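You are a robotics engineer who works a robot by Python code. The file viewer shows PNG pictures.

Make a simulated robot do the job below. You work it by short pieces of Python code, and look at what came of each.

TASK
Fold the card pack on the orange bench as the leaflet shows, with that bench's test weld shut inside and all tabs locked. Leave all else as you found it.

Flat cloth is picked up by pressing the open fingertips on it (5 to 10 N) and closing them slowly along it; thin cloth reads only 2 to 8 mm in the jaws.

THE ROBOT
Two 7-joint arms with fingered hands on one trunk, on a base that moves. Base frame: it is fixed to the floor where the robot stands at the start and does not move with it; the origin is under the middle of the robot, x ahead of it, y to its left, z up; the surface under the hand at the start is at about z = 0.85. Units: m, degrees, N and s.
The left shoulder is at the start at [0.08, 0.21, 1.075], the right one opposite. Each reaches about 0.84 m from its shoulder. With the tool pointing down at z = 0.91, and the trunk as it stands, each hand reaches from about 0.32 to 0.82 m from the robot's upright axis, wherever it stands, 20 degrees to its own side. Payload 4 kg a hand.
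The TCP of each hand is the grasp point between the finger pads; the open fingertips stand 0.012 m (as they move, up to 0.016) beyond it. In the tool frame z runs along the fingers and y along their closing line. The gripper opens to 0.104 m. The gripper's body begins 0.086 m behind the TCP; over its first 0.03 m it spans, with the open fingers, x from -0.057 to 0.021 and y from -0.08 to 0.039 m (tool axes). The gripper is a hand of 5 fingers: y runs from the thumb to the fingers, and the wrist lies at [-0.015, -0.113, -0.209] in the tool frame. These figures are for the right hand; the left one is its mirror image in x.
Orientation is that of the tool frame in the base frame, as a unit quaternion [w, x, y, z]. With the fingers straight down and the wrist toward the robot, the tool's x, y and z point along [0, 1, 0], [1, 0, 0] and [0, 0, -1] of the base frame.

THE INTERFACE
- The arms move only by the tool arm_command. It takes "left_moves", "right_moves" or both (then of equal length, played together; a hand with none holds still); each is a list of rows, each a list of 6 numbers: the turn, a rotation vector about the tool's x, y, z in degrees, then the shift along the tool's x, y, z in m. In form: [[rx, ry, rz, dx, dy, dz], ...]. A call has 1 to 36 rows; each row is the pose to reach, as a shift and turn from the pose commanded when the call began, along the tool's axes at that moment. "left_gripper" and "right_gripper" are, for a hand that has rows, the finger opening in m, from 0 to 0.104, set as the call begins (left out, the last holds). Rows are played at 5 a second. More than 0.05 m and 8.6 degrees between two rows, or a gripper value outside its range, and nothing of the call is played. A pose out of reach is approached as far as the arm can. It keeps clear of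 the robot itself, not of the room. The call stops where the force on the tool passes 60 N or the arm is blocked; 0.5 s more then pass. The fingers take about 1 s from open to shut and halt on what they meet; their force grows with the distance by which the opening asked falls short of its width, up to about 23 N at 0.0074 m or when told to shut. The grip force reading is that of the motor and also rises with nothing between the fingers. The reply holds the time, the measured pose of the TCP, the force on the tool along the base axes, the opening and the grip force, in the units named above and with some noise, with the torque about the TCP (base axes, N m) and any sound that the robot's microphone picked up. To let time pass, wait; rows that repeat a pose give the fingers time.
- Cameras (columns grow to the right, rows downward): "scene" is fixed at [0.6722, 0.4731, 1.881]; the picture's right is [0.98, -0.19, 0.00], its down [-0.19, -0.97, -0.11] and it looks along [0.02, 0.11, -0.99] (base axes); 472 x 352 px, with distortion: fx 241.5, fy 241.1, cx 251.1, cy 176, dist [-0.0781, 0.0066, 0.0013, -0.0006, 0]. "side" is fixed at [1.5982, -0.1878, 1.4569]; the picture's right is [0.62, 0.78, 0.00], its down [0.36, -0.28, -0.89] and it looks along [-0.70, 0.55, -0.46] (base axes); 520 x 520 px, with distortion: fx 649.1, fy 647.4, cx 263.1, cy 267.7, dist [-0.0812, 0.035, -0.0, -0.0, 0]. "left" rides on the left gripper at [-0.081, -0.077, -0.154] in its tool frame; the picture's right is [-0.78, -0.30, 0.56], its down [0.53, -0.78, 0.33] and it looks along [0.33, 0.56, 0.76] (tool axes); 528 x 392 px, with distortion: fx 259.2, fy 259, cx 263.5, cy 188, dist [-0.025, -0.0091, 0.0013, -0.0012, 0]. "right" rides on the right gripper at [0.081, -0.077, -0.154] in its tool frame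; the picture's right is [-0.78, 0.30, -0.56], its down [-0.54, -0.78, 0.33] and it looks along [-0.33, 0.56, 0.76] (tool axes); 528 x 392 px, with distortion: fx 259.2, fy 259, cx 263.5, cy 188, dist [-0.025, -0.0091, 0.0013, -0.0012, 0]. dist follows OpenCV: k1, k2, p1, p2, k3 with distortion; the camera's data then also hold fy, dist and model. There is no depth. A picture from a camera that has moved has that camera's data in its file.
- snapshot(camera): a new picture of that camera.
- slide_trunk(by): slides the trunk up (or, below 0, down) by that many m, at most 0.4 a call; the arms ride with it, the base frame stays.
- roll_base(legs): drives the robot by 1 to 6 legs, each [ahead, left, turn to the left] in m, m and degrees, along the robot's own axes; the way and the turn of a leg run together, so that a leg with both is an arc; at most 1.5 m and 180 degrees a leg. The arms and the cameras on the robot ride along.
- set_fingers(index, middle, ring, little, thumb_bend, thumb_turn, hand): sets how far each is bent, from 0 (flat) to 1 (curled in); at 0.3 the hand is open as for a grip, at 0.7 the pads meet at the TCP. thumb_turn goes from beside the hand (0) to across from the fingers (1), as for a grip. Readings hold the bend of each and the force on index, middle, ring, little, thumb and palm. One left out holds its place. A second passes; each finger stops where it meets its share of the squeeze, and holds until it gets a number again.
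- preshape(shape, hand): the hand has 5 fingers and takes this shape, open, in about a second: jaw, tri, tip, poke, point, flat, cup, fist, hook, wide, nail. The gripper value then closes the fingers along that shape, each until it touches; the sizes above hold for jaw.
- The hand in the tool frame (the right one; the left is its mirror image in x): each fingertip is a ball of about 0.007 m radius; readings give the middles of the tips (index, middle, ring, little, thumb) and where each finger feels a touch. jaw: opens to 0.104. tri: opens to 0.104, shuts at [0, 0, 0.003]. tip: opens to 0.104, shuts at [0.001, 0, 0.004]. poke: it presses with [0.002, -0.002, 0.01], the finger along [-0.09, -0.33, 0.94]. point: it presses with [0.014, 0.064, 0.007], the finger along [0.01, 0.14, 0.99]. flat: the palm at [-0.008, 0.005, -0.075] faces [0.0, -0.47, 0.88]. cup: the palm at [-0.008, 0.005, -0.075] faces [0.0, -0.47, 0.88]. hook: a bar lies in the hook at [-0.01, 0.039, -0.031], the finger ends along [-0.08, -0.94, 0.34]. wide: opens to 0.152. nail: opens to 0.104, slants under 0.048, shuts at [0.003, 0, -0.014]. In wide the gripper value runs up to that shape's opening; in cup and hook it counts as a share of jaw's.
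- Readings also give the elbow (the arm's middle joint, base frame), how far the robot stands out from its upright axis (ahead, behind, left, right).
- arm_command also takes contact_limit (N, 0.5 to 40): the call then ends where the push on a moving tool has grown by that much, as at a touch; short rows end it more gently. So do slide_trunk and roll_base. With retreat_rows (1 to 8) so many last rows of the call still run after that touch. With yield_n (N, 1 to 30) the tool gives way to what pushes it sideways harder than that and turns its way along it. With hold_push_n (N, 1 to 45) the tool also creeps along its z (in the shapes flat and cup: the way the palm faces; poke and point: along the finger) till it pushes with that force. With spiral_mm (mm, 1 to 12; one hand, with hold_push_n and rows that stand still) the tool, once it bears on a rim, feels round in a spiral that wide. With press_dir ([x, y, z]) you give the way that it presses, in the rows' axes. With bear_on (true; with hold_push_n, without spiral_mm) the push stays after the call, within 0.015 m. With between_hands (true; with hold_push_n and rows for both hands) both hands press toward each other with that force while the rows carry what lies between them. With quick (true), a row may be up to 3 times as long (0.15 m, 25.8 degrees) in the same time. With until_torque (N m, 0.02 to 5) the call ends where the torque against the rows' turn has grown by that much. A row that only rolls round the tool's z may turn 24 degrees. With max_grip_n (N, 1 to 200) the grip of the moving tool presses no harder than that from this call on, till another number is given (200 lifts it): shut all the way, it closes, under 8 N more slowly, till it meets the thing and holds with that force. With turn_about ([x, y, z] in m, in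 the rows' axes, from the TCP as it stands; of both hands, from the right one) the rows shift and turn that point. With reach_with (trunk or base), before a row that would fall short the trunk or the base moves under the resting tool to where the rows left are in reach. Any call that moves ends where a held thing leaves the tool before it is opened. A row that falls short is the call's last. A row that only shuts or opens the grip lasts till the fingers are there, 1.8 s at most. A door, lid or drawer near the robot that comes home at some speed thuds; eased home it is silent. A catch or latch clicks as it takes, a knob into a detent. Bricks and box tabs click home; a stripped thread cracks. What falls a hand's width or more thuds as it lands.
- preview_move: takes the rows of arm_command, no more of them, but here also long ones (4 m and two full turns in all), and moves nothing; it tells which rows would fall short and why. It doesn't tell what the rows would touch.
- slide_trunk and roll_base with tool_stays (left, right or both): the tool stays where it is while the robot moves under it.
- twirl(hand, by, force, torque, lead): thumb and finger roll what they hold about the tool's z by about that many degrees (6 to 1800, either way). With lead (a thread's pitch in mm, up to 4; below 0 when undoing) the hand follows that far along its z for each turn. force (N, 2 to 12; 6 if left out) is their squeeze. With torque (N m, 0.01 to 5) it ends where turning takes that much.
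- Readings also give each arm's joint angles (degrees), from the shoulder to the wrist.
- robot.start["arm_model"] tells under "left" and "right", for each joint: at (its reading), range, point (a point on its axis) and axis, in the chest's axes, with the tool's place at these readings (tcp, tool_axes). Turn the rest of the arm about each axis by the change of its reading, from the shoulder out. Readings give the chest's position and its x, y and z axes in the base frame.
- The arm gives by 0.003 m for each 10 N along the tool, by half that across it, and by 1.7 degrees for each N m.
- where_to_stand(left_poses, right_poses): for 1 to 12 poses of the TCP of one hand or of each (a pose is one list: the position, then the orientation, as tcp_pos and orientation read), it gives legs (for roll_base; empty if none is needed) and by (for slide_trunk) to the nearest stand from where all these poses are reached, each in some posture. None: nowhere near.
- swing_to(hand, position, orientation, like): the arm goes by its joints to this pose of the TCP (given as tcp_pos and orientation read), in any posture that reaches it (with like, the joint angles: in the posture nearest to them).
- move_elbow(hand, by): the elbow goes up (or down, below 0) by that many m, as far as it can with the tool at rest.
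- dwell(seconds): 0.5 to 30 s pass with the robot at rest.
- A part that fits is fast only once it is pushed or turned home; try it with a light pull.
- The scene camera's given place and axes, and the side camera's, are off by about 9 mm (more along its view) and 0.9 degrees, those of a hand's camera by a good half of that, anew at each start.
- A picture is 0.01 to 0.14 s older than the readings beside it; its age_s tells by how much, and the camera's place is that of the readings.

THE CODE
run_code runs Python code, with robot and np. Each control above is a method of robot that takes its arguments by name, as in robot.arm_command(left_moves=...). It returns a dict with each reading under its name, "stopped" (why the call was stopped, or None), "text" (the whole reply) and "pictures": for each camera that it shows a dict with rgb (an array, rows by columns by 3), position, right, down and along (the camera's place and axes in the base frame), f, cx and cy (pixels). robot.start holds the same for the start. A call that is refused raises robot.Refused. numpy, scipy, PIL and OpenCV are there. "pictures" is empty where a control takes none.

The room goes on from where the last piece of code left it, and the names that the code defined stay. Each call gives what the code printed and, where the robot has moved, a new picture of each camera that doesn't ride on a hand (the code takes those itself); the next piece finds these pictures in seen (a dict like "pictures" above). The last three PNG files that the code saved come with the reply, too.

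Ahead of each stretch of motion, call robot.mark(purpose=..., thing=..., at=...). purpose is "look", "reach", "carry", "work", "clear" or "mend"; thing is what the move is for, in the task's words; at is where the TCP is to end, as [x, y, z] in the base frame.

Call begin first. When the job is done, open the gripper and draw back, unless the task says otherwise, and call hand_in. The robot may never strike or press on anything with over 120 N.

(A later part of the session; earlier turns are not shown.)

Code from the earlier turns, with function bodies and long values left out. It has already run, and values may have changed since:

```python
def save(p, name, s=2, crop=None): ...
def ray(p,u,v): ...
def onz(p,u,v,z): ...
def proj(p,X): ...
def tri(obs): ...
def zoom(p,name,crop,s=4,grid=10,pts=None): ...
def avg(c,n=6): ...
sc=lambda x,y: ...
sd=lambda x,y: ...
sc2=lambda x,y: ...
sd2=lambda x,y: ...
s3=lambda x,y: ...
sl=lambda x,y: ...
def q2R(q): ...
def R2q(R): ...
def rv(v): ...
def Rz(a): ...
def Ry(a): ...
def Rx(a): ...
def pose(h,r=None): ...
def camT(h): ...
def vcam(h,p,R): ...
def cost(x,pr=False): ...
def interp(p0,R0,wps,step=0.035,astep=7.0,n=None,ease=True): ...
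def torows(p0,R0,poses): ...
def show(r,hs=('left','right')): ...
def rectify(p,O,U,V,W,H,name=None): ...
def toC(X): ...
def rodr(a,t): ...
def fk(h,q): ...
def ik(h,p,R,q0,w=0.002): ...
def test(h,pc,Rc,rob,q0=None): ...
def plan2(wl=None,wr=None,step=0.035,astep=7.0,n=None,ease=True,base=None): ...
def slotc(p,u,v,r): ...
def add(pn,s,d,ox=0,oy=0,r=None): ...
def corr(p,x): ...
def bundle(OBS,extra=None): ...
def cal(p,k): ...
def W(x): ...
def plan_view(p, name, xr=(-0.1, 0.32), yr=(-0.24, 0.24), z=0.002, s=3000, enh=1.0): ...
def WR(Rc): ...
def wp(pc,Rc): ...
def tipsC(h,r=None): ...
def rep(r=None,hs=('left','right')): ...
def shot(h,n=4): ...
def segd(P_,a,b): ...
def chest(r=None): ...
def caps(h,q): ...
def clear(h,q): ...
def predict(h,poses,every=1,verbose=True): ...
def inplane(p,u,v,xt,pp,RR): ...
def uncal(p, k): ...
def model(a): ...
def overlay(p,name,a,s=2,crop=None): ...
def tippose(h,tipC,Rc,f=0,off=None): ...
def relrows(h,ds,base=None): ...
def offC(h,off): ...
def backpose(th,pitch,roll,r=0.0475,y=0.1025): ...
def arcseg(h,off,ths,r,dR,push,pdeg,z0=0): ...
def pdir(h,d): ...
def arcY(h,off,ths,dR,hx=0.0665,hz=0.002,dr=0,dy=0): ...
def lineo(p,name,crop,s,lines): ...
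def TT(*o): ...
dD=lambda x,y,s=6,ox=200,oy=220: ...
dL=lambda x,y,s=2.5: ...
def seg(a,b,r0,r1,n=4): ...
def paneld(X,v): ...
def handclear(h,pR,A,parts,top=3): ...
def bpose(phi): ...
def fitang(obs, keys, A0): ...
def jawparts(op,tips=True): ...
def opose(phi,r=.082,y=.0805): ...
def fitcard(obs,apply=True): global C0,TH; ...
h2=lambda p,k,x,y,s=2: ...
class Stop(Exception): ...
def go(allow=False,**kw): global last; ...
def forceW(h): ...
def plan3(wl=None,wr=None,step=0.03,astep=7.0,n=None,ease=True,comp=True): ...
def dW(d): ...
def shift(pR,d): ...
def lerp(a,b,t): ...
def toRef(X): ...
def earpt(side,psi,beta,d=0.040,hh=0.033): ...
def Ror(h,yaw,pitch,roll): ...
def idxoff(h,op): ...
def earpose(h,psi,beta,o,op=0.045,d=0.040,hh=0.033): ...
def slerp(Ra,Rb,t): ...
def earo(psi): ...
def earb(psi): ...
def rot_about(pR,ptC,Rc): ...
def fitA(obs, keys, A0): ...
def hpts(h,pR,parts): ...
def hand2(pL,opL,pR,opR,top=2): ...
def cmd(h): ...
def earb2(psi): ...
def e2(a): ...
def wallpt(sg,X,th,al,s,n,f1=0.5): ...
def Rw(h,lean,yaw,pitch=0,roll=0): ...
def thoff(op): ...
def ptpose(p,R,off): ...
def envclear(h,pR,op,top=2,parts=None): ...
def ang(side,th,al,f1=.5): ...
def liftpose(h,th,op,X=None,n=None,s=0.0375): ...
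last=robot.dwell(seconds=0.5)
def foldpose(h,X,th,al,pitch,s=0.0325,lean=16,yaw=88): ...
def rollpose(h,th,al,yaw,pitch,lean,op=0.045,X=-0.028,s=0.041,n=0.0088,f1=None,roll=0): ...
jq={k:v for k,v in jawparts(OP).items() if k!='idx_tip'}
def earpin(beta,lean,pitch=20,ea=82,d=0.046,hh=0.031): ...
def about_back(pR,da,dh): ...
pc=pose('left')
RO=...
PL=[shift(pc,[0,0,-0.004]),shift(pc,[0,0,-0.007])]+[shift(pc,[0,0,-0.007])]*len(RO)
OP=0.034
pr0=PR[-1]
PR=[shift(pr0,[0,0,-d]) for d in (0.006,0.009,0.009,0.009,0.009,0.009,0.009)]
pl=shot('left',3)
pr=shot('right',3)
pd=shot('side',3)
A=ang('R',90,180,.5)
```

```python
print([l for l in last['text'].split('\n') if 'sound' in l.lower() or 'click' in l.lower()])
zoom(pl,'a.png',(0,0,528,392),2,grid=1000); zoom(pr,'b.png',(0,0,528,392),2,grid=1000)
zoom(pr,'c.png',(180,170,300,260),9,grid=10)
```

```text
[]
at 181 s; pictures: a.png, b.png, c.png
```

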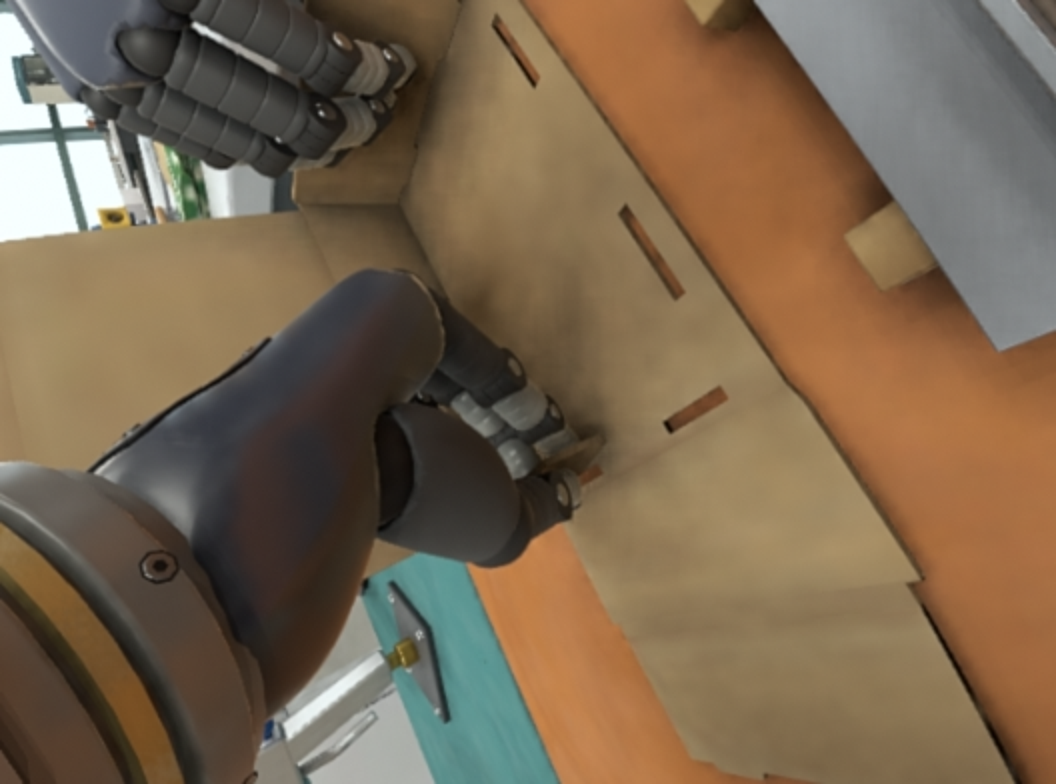

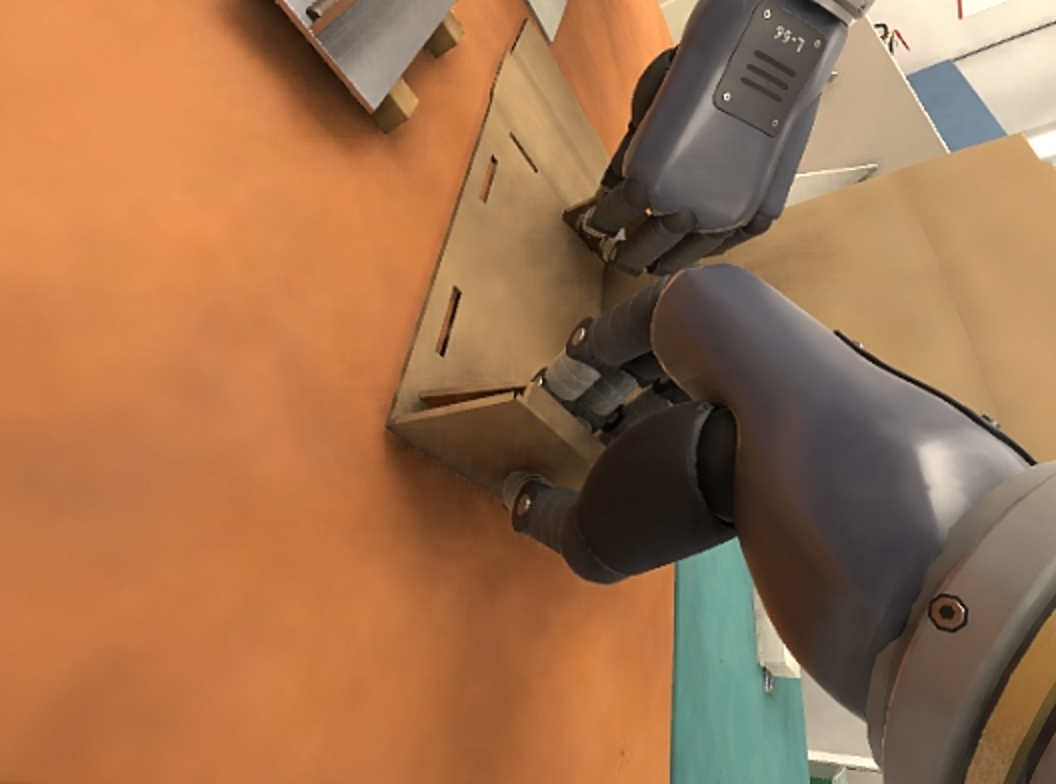

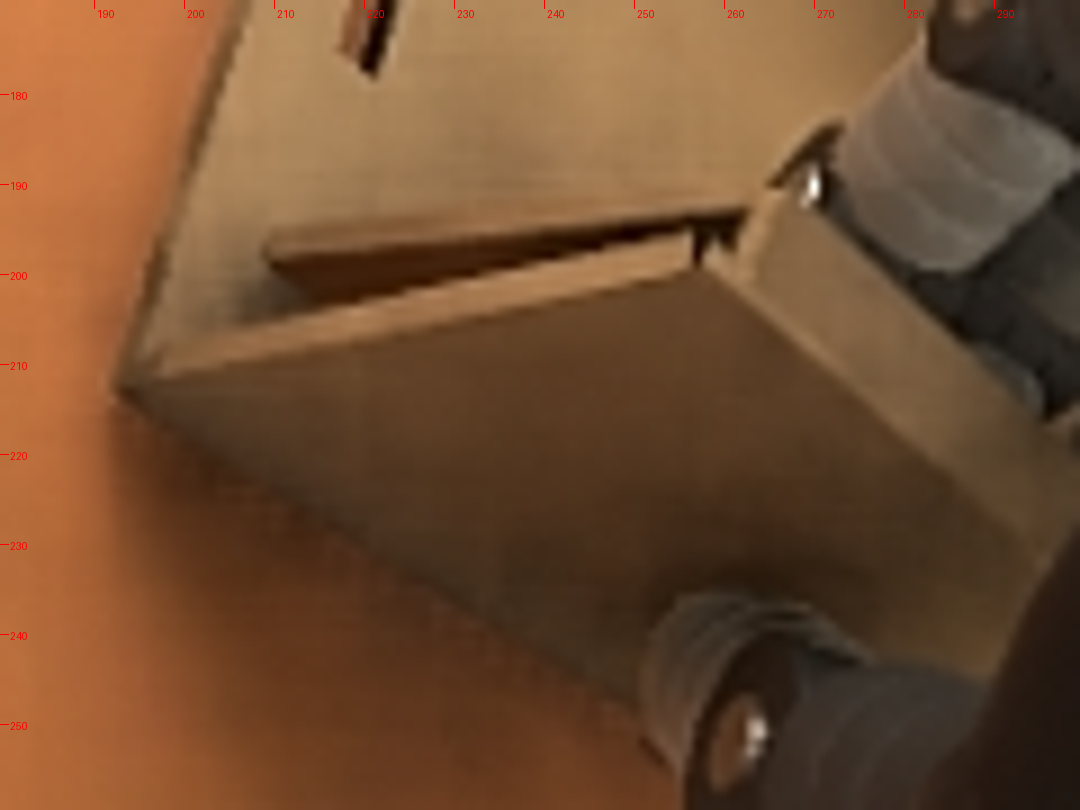

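```python
_=fitcard([h2(pr,'FL',489,179),h2(pr,'FR',449,321),h2(pr,'L1',524,153),h2(pl,'L1',696,409),h2(pl,'FL',651,251),h2(pl,'FR',516,51)])
A=fitA([(pr,'wR',3,180+695/9-.5,170+235/9-.5),(pr,'iR',11,180+270/9-.5,170+250/9-.5),(pr,'iR',0,180+762/9-.5,170+205/9-.5),(pl,'iR',2,402/2-.5,198/2-.5)],['wR','sR','iR'],ang('R',92,168,.55))
M=model(A); print(np.round(M['iR'][[0,11,10,9]],4), np.round(M['wR'],4))
print('corner on base',np.round(toC(onz(pr,180+270/9-.5,170+250/9-.5,0.8033)),4))
overlay(pr,'a.png',A,9,(180,170,300,260)); overlay(pl,'b.png',A,7,(130,0,270,130)); rep()
```

```text
card moved [-0.0013  0.0066 -0.2531] res [-0.4 -0.3  0.   0.1 -0.2 -0.7 -0.4  1.7 -0.1 -0.5 -1.5 -0.7]
C0 [0.6708 0.4456 0.8003] TH 15.555265623213746
{'back': 92, 'earL': 100, 'earR': 90, 'wR': 89.9, 'sR': 110.4, 'iR': 61.3} [ 4.1  1.2 -1.4  0.8 -0.8 -0.7 -2.3  3.2]
[[-0.063  -0.0915  0.0536]
 [-0.061  -0.0842  0.0041]
 [-0.047  -0.0842  0.0041]
 [-0.046  -0.0838  0.0011]] [[-0.0675 -0.098   0.002 ]
 [ 0.0675 -0.098   0.002 ]
 [ 0.0675 -0.0981  0.056 ]
 [-0.0675 -0.0981  0.056 ]]
corner on base [-0.0591 -0.0824  0.003 ]
t 181.0 stopped None
left tcpC [0.0178 0.0829 0.0233] rot [ 41.3 -11.4 -79.9] F [ 1.9  2.1 11.2] w 0.0007 ff [11.2, 0.6, 0.1, 0.1, 13.2, 0.1] bend [0.7, 0.71, 0.71, 0.71, 0.68, 1.0]
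   tipsC [[0.0171, 0.0798, 0.016], [0.027, 0.0811, 0.0268], [0.0405, 0.0783, 0.0388], [0.0466, 0.0765, 0.0566], [0.0184, 0.0937, 0.0243]] elC [-0.34  0.27  0.12] q [52.3, 38.7, -68.9, 94.7, 36.1, -68.7, -64.6]
   touch [[-0.0058, -0.0004, 0.0048], [0.009, -0.0037, 0.003], None, None, [0.0024, -0.005, 0.0007]]
right tcpC [-0.0201 -0.0923  0.0281] rot [-13.1 -19.9  79.8] F [-0.8 -6.1  5.2] w 0.0202 ff [2.0, 3.8, 1.7, 0.4, 14.5, 0.1] bend [0.68, 0.66, 0.64, 0.65, 0.63, 1.0]
   tipsC [[-0.0232, -0.0791, 0.0255], [-0.0059, -0.0806, 0.0311], [0.0077, -0.0807, 0.0397], [0.0185, -0.0851, 0.0557], [-0.0213, -0.1041, 0.0267]] elC [-0.34 -0.38  0.13] q [17.9, 41.7, -56.5, 79.7, 56.3, -60.6, -58.4]
   touch [[0.0062, 0.0063, 0.0026], [-0.0105, 0.0087, 0.0026], [-0.0284, 0.0098, 0.0002], [-0.0434, 0.0107, -0.0112], [0.0003, -0.0065, 0.0011]]
at 181 s; pictures: a.png, b.png
```

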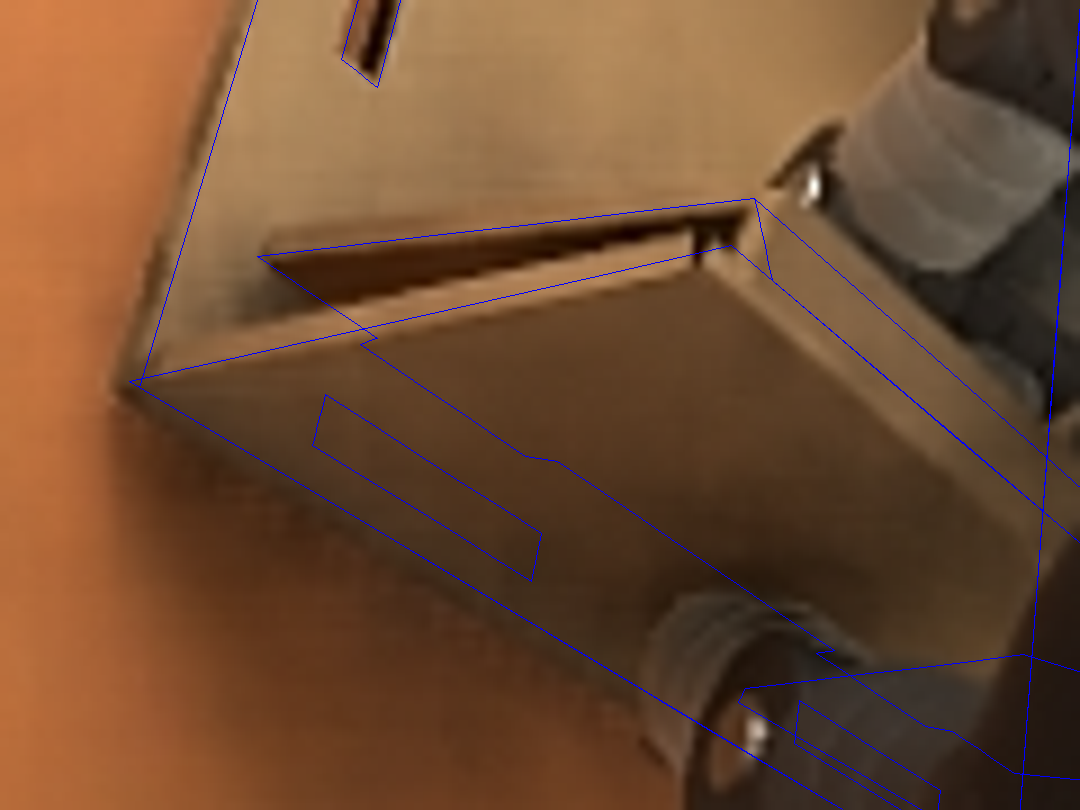

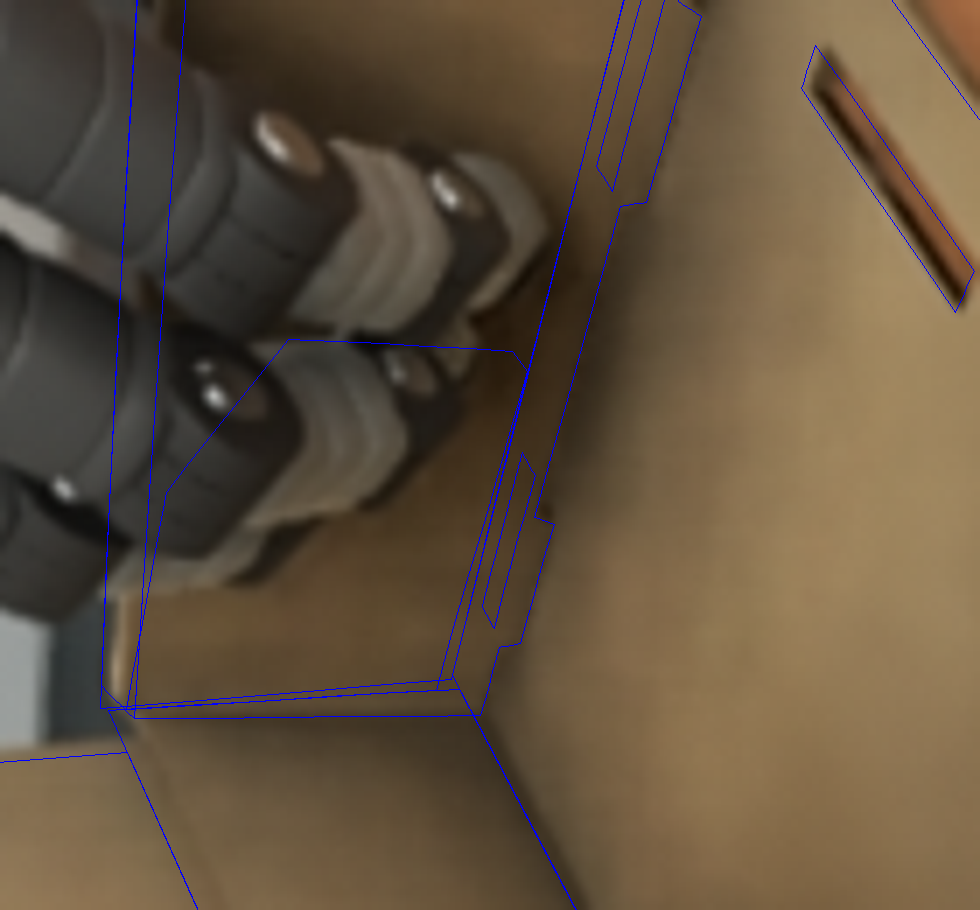

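```python
pc=cmd('right')
PR=[shift(pc,[0,-a,b]) for a,b in ((0.003,0.002),(0.006,0.003),(0.008,0.0035),(0.009,0.0035),(0.009,0.0035),(0.009,0.0035))]
go(right_moves=torows(*pc,PR),right_gripper=0.0,max_grip_n=24); rep(); print(last['right_fingertips'],last['right_grasp_force'])
print([l for l in last['text'].split('\n') if 'sound' in l.lower() or 'click' in l.lower()])
pl=shot('left',3); pr=shot('right',3)
A=ang('R',80,178,.55)
overlay(pr,'a.png',A,7,(160,150,310,270)); zoom(pl,'b.png',(130,0,270,130),7,grid=1000)
```

```text
t 182.3 stopped None
left tcpC [0.0164 0.0839 0.0223] rot [ 41.  -11.4 -80. ] F [ 0.8  0.8 10. ] w 0.0016 ff [10.0, 1.7, 0.0, 0.0, 12.3, 0.0] bend [0.7, 0.71, 0.71, 0.71, 0.67, 1.0]
   tipsC [[0.0159, 0.0802, 0.0153], [0.0262, 0.081, 0.0259], [0.0391, 0.0793, 0.0377], [0.0453, 0.0775, 0.0556], [0.0166, 0.0946, 0.0241]] elC [-0.34  0.27  0.12] q [52.3, 38.7, -68.9, 94.8, 36.2, -68.8, -64.6]
   touch [[-0.005, 0.0, 0.0047], [0.0102, -0.0022, 0.0027], None, None, [0.0026, -0.0056, 0.0021]]
right tcpC [-0.0212 -0.0979  0.0287] rot [-12.8 -19.8  80.5] F [-1.2  3.4 -0.1] w 0.0126 ff [4.7, 7.3, 3.3, 3.5, 16.7, 0.0] bend [0.7, 0.66, 0.65, 0.65, 0.66, 1.0]
   tipsC [[-0.0245, -0.0866, 0.0262], [-0.0078, -0.0876, 0.0297], [0.0064, -0.0878, 0.0399], [0.0152, -0.0879, 0.0574], [-0.0228, -0.1077, 0.0267]] elC [-0.34 -0.39  0.13] q [18.8, 41.8, -56.4, 79.9, 57.5, -61.7, -59.7]
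   touch [[0.0043, 0.0051, 0.0029], [-0.0114, 0.0065, 0.0032], [-0.0287, 0.0095, 0.0], [-0.0417, 0.0128, -0.0115], [0.0008, -0.0033, 0.0008]]
[[0.0057, 0.0105, 0.0017], [-0.0111, 0.012, 0.0045], [-0.0279, 0.0146, 0.0002], [-0.0422, 0.0175, -0.0128], [0.0007, -0.0101, 0.0008]] 23.0
[]
at 182 s; pictures: scene, side, a.png, b.png
```

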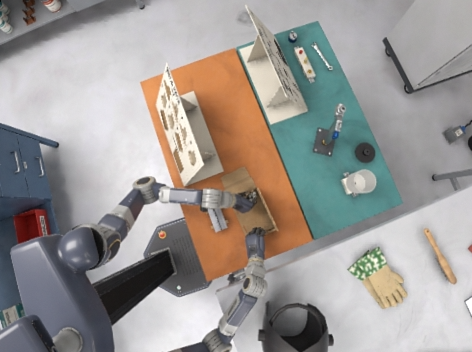

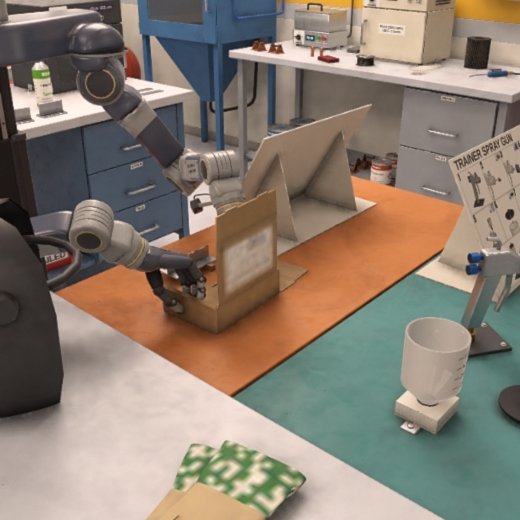

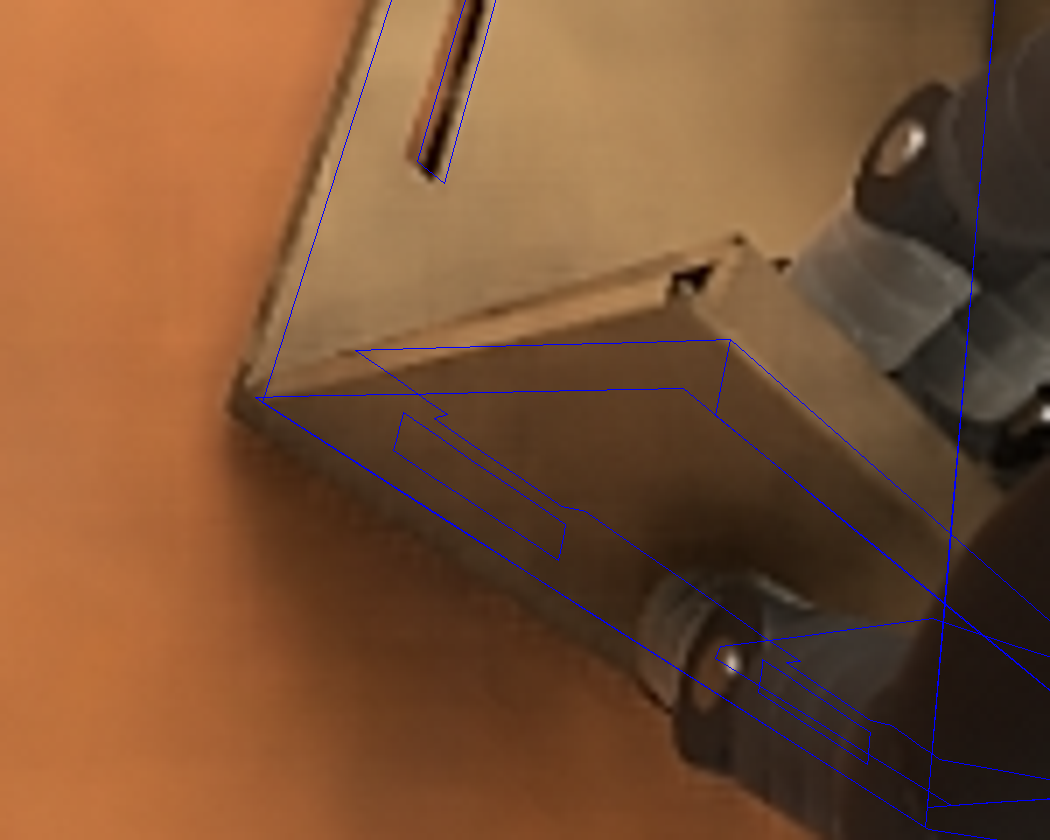

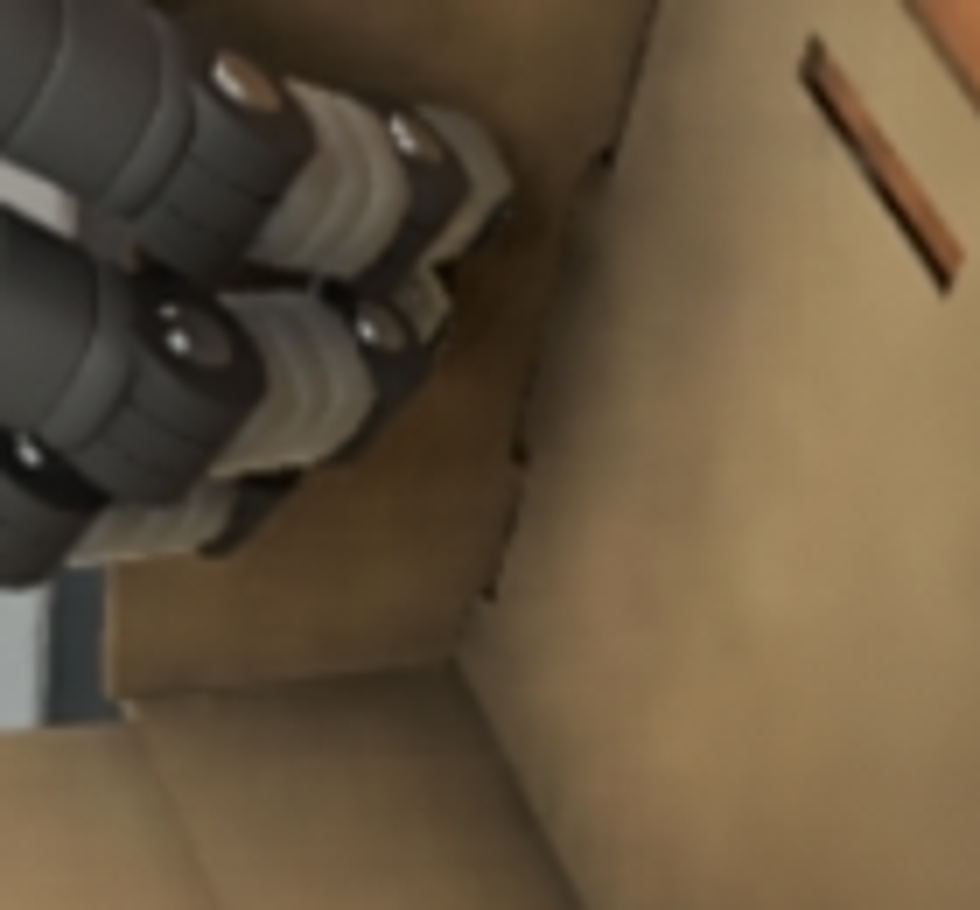

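```python
print(last['text'])
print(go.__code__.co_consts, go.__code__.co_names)
pl=shot('left',6); zoom(pl,'a.png',(170,0,250,110),10,grid=1000)
A=ang('R',90,180,.5); overlay(pl,'b.png',A,10,(170,0,250,110))
```

```text
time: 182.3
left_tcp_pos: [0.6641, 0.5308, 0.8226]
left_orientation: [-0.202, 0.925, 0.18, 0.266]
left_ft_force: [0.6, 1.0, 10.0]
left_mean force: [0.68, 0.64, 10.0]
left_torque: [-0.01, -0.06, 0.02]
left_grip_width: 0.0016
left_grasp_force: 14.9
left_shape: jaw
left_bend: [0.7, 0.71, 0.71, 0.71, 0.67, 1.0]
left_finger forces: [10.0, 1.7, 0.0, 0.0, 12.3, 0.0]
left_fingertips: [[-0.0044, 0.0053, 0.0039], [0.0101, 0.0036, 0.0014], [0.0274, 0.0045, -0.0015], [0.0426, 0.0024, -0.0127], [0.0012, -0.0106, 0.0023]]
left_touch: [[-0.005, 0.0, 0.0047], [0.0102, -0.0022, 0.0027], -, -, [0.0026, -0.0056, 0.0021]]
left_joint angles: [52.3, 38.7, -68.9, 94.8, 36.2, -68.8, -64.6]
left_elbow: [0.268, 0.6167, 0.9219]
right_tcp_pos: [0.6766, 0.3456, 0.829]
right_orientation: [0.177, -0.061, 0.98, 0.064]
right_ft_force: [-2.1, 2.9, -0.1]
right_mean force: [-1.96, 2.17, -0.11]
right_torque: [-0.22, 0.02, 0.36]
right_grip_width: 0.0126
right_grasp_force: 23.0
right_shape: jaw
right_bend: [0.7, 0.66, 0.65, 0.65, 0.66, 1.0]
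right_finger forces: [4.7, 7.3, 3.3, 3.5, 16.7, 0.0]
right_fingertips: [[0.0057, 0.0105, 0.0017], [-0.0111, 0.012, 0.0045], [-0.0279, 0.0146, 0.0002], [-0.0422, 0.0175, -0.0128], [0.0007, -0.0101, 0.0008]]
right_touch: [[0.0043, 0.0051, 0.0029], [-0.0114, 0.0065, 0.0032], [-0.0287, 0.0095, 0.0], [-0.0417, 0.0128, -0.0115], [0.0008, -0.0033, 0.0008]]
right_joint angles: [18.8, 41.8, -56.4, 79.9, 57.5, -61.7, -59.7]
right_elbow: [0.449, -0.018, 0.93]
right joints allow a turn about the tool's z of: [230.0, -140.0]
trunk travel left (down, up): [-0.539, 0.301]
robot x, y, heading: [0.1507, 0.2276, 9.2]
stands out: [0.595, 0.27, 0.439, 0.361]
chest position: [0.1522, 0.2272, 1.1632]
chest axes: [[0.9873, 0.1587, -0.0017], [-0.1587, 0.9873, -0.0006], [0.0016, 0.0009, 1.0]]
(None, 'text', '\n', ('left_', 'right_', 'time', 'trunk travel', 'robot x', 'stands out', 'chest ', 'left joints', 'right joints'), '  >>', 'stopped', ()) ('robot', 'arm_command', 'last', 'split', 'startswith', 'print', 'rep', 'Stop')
at 182 s; pictures: a.png, b.png
```

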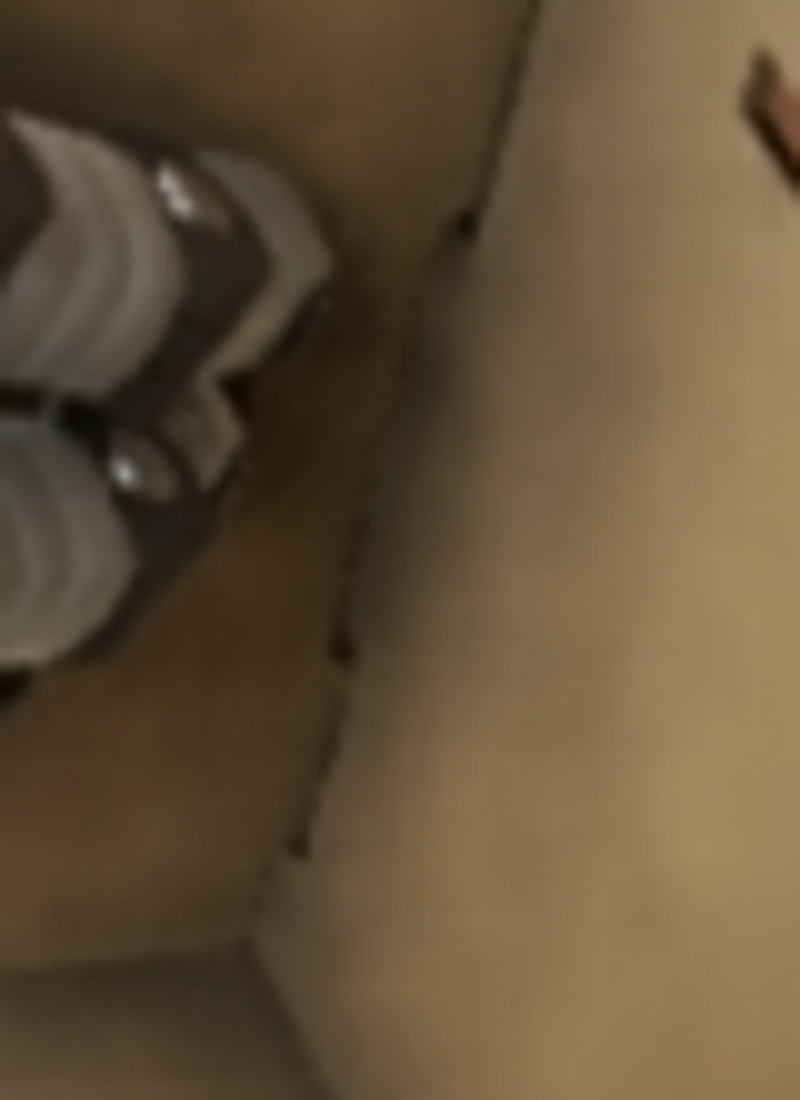

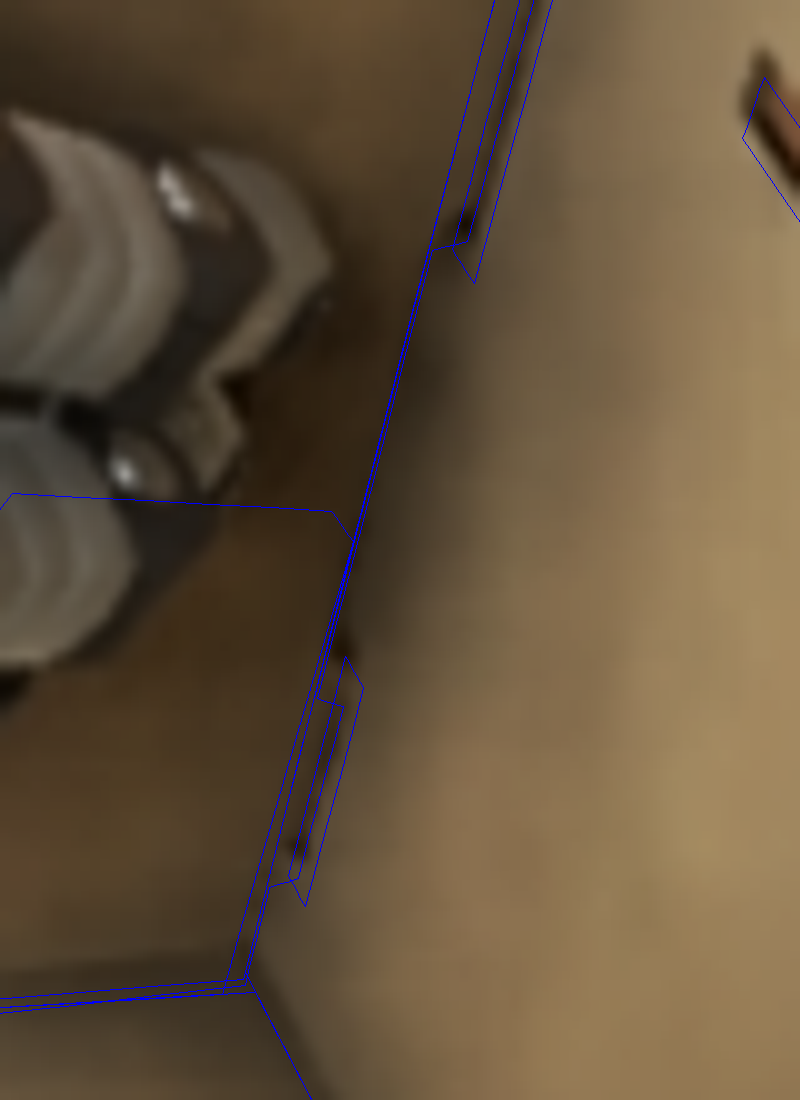

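```python
pc=cmd('right')
go(right_moves=torows(*pc,[shift(pc,[0,0.0015,-0.003]),shift(pc,[0,0.0015,-0.004]),shift(pc,[0,0.0015,-0.004])])); rep(hs=('right',))
pc=cmd('right'); pm=pose('right')
go(right_moves=torows(*pc,[shift(pm,[0,0.002,0.002])]*3),right_gripper=0.034); rep()
pl=shot('left',4); pr=shot('right',3)
zoom(pl,'a.png',(130,0,270,130),7,grid=1000); overlay(pr,'b.png',A,7,(160,150,310,270))
```

```text
t 183.0 stopped None
right tcpC [-0.0211 -0.0977  0.0282] rot [-12.9 -20.2  80.4] F [-2.3 -0.6  2.6] w 0.0126 ff [4.6, 7.2, 3.0, 3.8, 19.4, 0.0] bend [0.7, 0.67, 0.65, 0.65, 0.66, 1.0]
   tipsC [[-0.0244, -0.0863, 0.0257], [-0.0077, -0.0874, 0.0293], [0.0065, -0.0877, 0.0396], [0.0152, -0.0878, 0.0571], [-0.0217, -0.1066, 0.0263]] elC [-0.34 -0.38  0.13] q [18.7, 41.6, -56.4, 79.9, 57.3, -61.3, -59.8]
   touch [[0.0052, 0.005, 0.0018], [-0.0114, 0.0068, 0.0029], [-0.0276, 0.0095, -0.0011], [-0.0423, 0.0121, -0.0116], [0.001, -0.0042, 0.0]]
t 184.8 stopped None
left tcpC [0.0167 0.0835 0.0223] rot [ 41.  -11.4 -80. ] F [1.8 0.5 9.8] w 0.0016 ff [10.0, 1.8, 0.0, 0.0, 11.8, 0.1] bend [0.7, 0.71, 0.71, 0.71, 0.68, 1.0]
   tipsC [[0.0151, 0.0806, 0.0154], [0.0263, 0.0815, 0.0259], [0.0394, 0.0789, 0.0377], [0.0456, 0.0771, 0.0556], [0.0148, 0.0935, 0.0232]] elC [-0.34  0.27  0.13] q [52.2, 38.8, -68.9, 94.8, 36.3, -68.8, -64.6]
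   touch [[-0.0053, 0.0, 0.0049], [0.0095, -0.0022, 0.002], None, None, [0.0014, -0.0051, 0.0003]]
right tcpC [-0.021  -0.0956  0.0293] rot [-12.6 -20.1  79.7] F [0.1 1.5 0.9] w 0.0348 ff [0.8, 0.3, 0.1, 0.0, 0.1, 0.0] bend [0.56, 0.56, 0.57, 0.57, 0.57, 1.0]
   tipsC [[-0.0215, -0.0686, 0.0262], [-0.0051, -0.0725, 0.0325], [0.0085, -0.0765, 0.0424], [0.0167, -0.0765, 0.0584], [-0.0241, -0.1197, 0.0236]] elC [-0.34 -0.39  0.13] q [18.7, 41.4, -56.3, 80.2, 56.8, -61.1, -59.0]
   touch [[0.0057, 0.0192, 0.0069], [-0.0108, 0.0187, 0.0055], None, None, None]
at 185 s; pictures: scene, side, a.png, b.png
```

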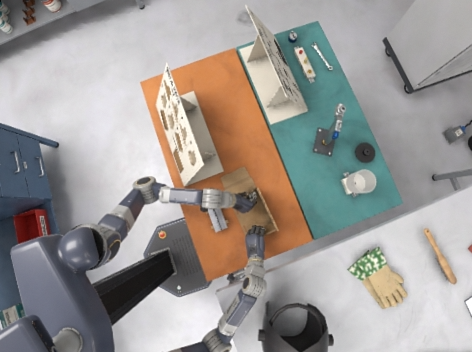

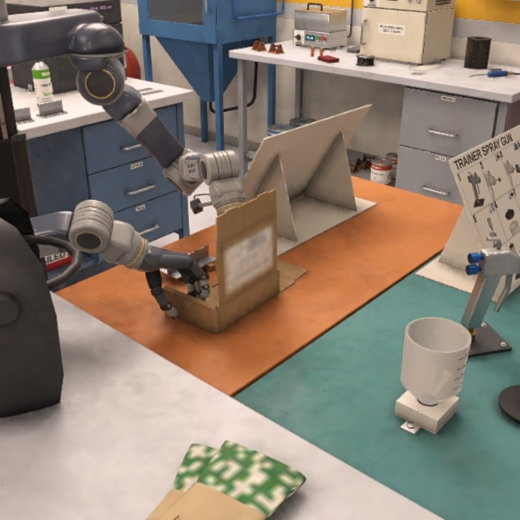

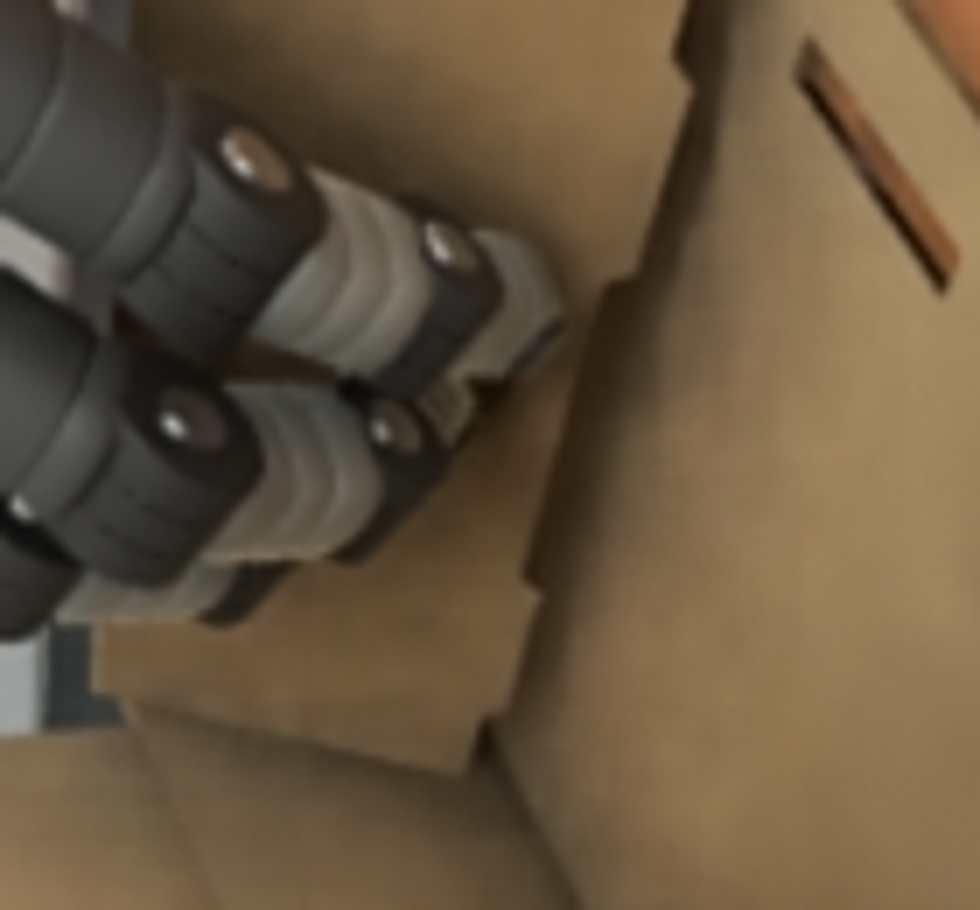

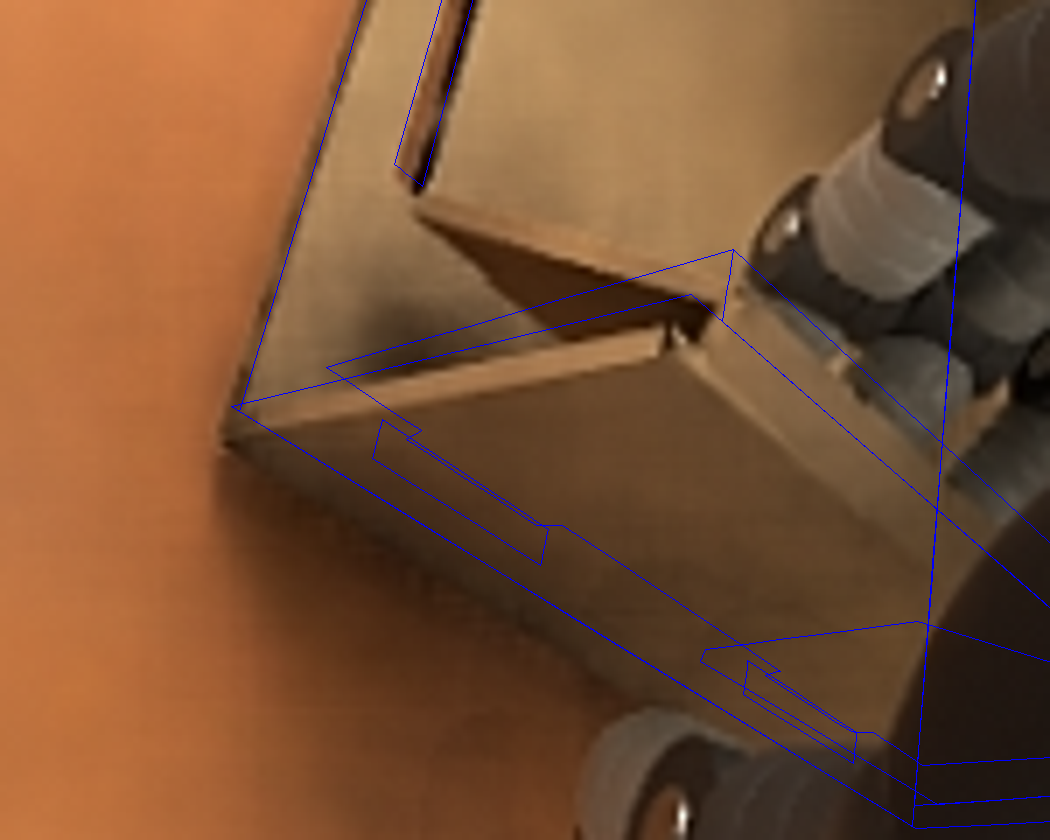

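```python
zoom(pl,'a.png',(0,0,528,392),2,grid=1000); zoom(pr,'b.png',(0,0,528,392),2,grid=1000)
def slotc(p,k,win=14,thr=0.12):
    key={'L1':'slotL0','L2':'slotL1','R1':'slotR0','R2':'slotR1','FL':'slotFL','FR':'slotFR'}[k]
    return key
M=model({}); print({k:np.round(v.mean(0),3).tolist() for k,v in M.items() if k.startswith('slot')})
```

```text
{'slotL1': [0.035, 0.092, 0.002], 'slotL0': [-0.035, 0.092, 0.002], 'slotFL': [-0.054, 0.045, 0.002], 'slotR1': [0.035, -0.092, 0.002], 'slotR0': [-0.035, -0.092, 0.002], 'slotFR': [-0.054, -0.045, 0.002]}
at 185 s; pictures: a.png, b.png
```

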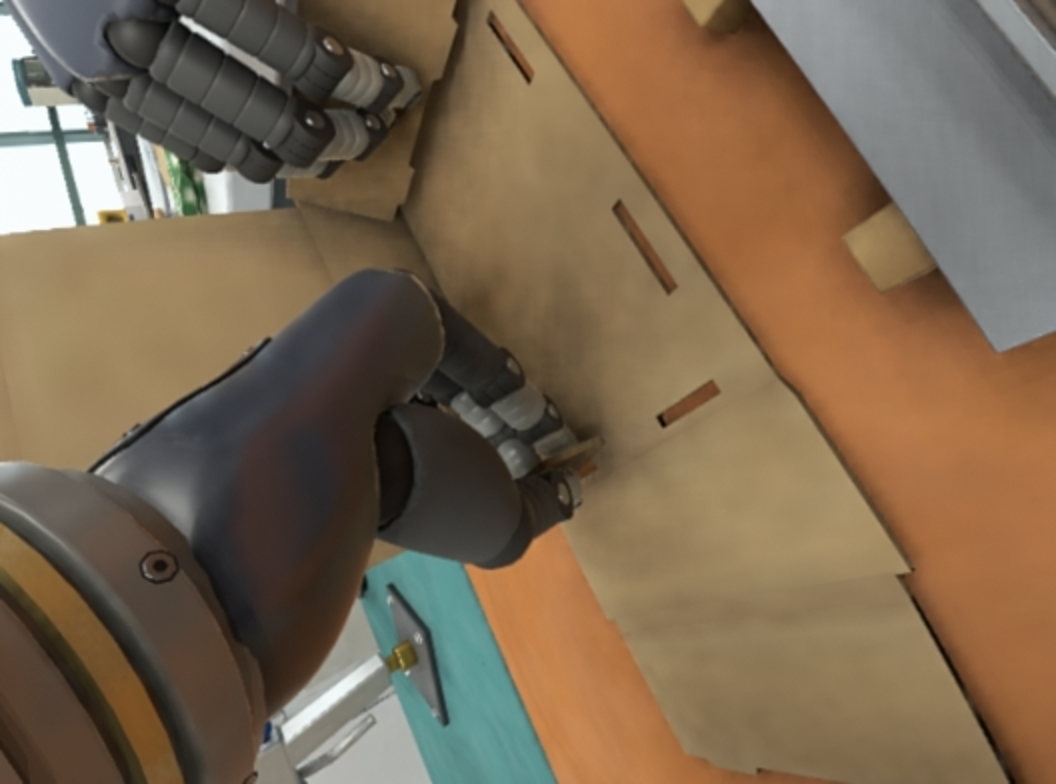

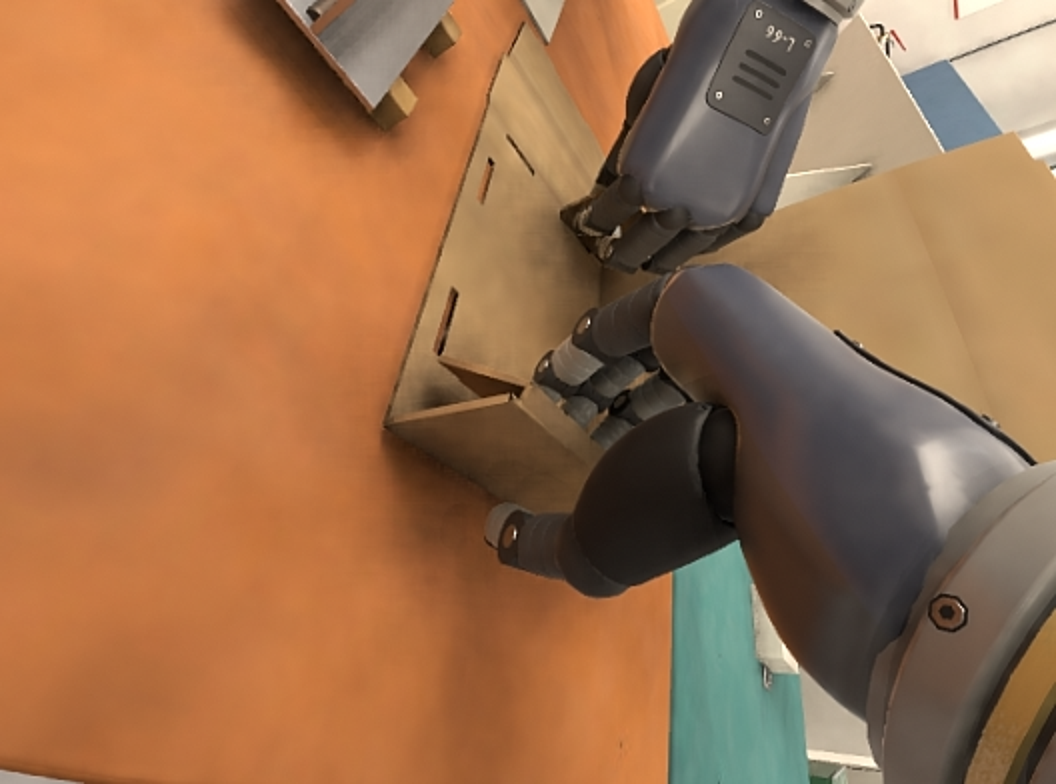

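```python
_=fitcard([h2(pr,'FL',486,180),h2(pr,'FR',447,322),h2(pr,'L1',521,155),h2(pl,'L1',688,403),h2(pl,'FL',644,247),h2(pl,'FR',511,47)])
A=fitA([(pr,'wR',3,160+662/7-.5,150+330/7-.5),(pr,'iR',11,160+415/7-.5,150+203/7-.5),(pr,'iR',0,160+735/7-.5,150+292/7-.5),(pl,'iR',2,130+465/7-.5,775/7-.5)],['wR','sR','iR'],ang('R',88,155,.6))
rep(hs=('right',))
Rs=Rw('right',7,86,7)
sq=wp([-0.016,-0.0945,0.0175],Rs)
print([np.round(toC(sq[0]+sq[1]@np.array(t)),4).tolist() for t in ([0.006,.0105,.002],[-.011,.012,.004],[-.028,.0146,0],[-.042,.0175,-.013],[0,-.0101,.001])])
print(handclear('right',sq,ang('R',90,180,.5),jawparts(0.009),top=7),envclear('right',sq,0.009),hand2(pose('left'),0.002,sq,0.009))
_=predict('right',interp(*pose('right'),[sq],0.01,5,4),2)
```

```text
card moved [ 0.0005 -0.0032 -0.1681] res [-0.8  0.5 -1.1  0.1 -0.6 -0.2 -0.1  1.9 -0.1 -0.8 -1.2  0.1]
C0 [0.6721 0.4426 0.8003] TH 15.387169302796767
{'back': 92, 'earL': 100, 'earR': 90, 'wR': 89.2, 'sR': 85.9, 'iR': 68.9} [ 3.4  1.  -0.5  0.4  0.  -0.4 -0.4  1.1]
t 184.8 stopped None
right tcpC [-0.0212 -0.0924  0.0293] rot [-12.6 -20.1  79.9] F [0.1 1.5 0.9] w 0.0348 ff [0.8, 0.3, 0.1, 0.0, 0.1, 0.0] bend [0.56, 0.56, 0.57, 0.57, 0.57, 1.0]
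   tipsC [[-0.0218, -0.0654, 0.0262], [-0.0054, -0.0692, 0.0325], [0.0082, -0.0733, 0.0424], [0.0164, -0.0732, 0.0584], [-0.0243, -0.1165, 0.0236]] elC [-0.34 -0.38  0.13] q [18.7, 41.4, -56.3, 80.2, 56.8, -61.1, -59.0]
   touch [[0.0057, 0.0192, 0.0069], [-0.0108, 0.0187, 0.0055], None, None, None]
[[-0.0208, -0.0839, 0.0136], [-0.0037, -0.0839, 0.0135], [0.0129, -0.082, 0.0193], [0.0256, -0.0785, 0.0335], [-0.0167, -0.1046, 0.0177]]
[(-0.001, 'little_tip', 'iR'), (-0.001, 'ring_tip', 'iR'), (-0.0, 'mid_tip', 'iR'), (0.001, 'idx_tip', 'iR'), (0.001, 'th', 'wR'), (0.015, 'little_up', 'iR'), (0.015, 'ring_up', 'iR')] [(0.004, 'idx_tip', 'bench'), (0.006, 'mid_tip', 'bench')] [(0.06, 'idx_up', 'idx_up'), (0.06, 'little_up', 'little_up')]
1 [-0.019 -0.093  0.023] err 0.000 0.0 [ 12.  49. -56.  71.  60. -68. -56.] [(np.float64(0.03), 'fore', 'helmet'), (np.float64(0.053), 'elbow', 'white')]
3 [-0.016 -0.095  0.017] err 0.000 0.0 [  6.  56. -55.  60.  64. -74. -56.] [(np.float64(0.025), 'fore', 'helmet'), (np.float64(0.073), 'elbow', 'helmet')]
at 185 s; pictures: none, as the robot has not moved
```

```python
p0=pose('right')
PR=[(p0[0]*(1-t)+sq[0]*t,slerp(p0[1],sq[1],r)) for t,r in ((0.0,0.2),(0.25,0.45),(0.6,0.7),(0.9,0.92),(1,1))]
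robot.mark(purpose='work',thing='card pack: lock the right tabs',at=[round(float(v),3) for v in sq[0]])
go(right_moves=torows(*p0,PR),right_gripper=0.018); rep(hs=('right',))
go(right_moves=[[0,0,0,0,0,0]]*5,right_gripper=0.0,max_grip_n=200); rep(); print(last['right_fingertips'],last['right_grasp_force'])
pl=shot('left',5); pr=shot('right',3)
zoom(pl,'a.png',(170,0,250,110),10,grid=1000); overlay(pr,'b.png',ang('R',90,180,.5),7,(160,150,310,270))
```

```text
t 186.6 stopped None
right tcpC [-0.0184 -0.0967  0.0216] rot [-10.5  -0.1  85.5] F [-4.1 -1.5  7.6] w 0.0181 ff [5.2, 3.1, 0.3, 0.1, 10.6, 0.0] bend [0.67, 0.65, 0.64, 0.65, 0.65, 1.0]
   tipsC [[-0.023, -0.0841, 0.017], [-0.0059, -0.0832, 0.0189], [0.0095, -0.0823, 0.0237], [0.0232, -0.0824, 0.0368], [-0.02, -0.1024, 0.0228]] elC [-0.27 -0.36  0.18] q [7.5, 55.7, -56.2, 62.3, 64.0, -74.4, -55.0]
   touch [[0.0054, 0.0081, 0.0029], [-0.0115, 0.0102, 0.0029], [-0.0263, 0.0096, -0.0006], None, [0.002, -0.0011, -0.0006]]
t 187.8 stopped None
left tcpC [0.0158 0.087  0.0222] rot [ 41.1 -11.2 -79.9] F [2.8 0.7 9.2] w 0.0015 ff [9.9, 1.4, 0.0, 0.0, 11.7, 0.0] bend [0.7, 0.72, 0.71, 0.71, 0.68, 1.0]
   tipsC [[0.0142, 0.0842, 0.0153], [0.0254, 0.0851, 0.0258], [0.0386, 0.0825, 0.0375], [0.0448, 0.0807, 0.0554], [0.0139, 0.097, 0.0231]] elC [-0.34  0.27  0.12] q [52.2, 38.7, -69.0, 94.5, 36.2, -68.6, -64.7]
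   touch [[-0.0046, 0.0004, 0.0046], [0.0101, -0.002, 0.003], None, None, [0.0007, -0.0055, 0.0013]]
right tcpC [-0.0182 -0.0963  0.0211] rot [-10.6  -0.   85.6] F [-1.4 -0.2  5.8] w 0.0155 ff [8.8, 5.3, 1.2, 1.3, 16.9, 0.1] bend [0.68, 0.66, 0.65, 0.67, 0.67, 1.0]
   tipsC [[-0.0236, -0.0849, 0.0157], [-0.0062, -0.0835, 0.0184], [0.0096, -0.083, 0.0238], [0.0245, -0.0837, 0.0377], [-0.0199, -0.102, 0.0223]] elC [-0.27 -0.36  0.18] q [7.5, 55.7, -56.2, 62.2, 64.1, -74.4, -55.2]
   touch [[0.0063, 0.0078, 0.0039], [-0.0117, 0.0086, 0.0036], [-0.0283, 0.0093, -0.0001], [-0.0432, 0.0088, -0.0121], [0.0014, -0.0017, -0.0001]]
[[0.0067, 0.0115, 0.0033], [-0.0107, 0.014, 0.0025], [-0.027, 0.0151, -0.0011], [-0.0435, 0.014, -0.013], [0.0011, -0.0059, -0.0007]] 23.1
at 188 s; pictures: scene, side, a.png, b.png
```

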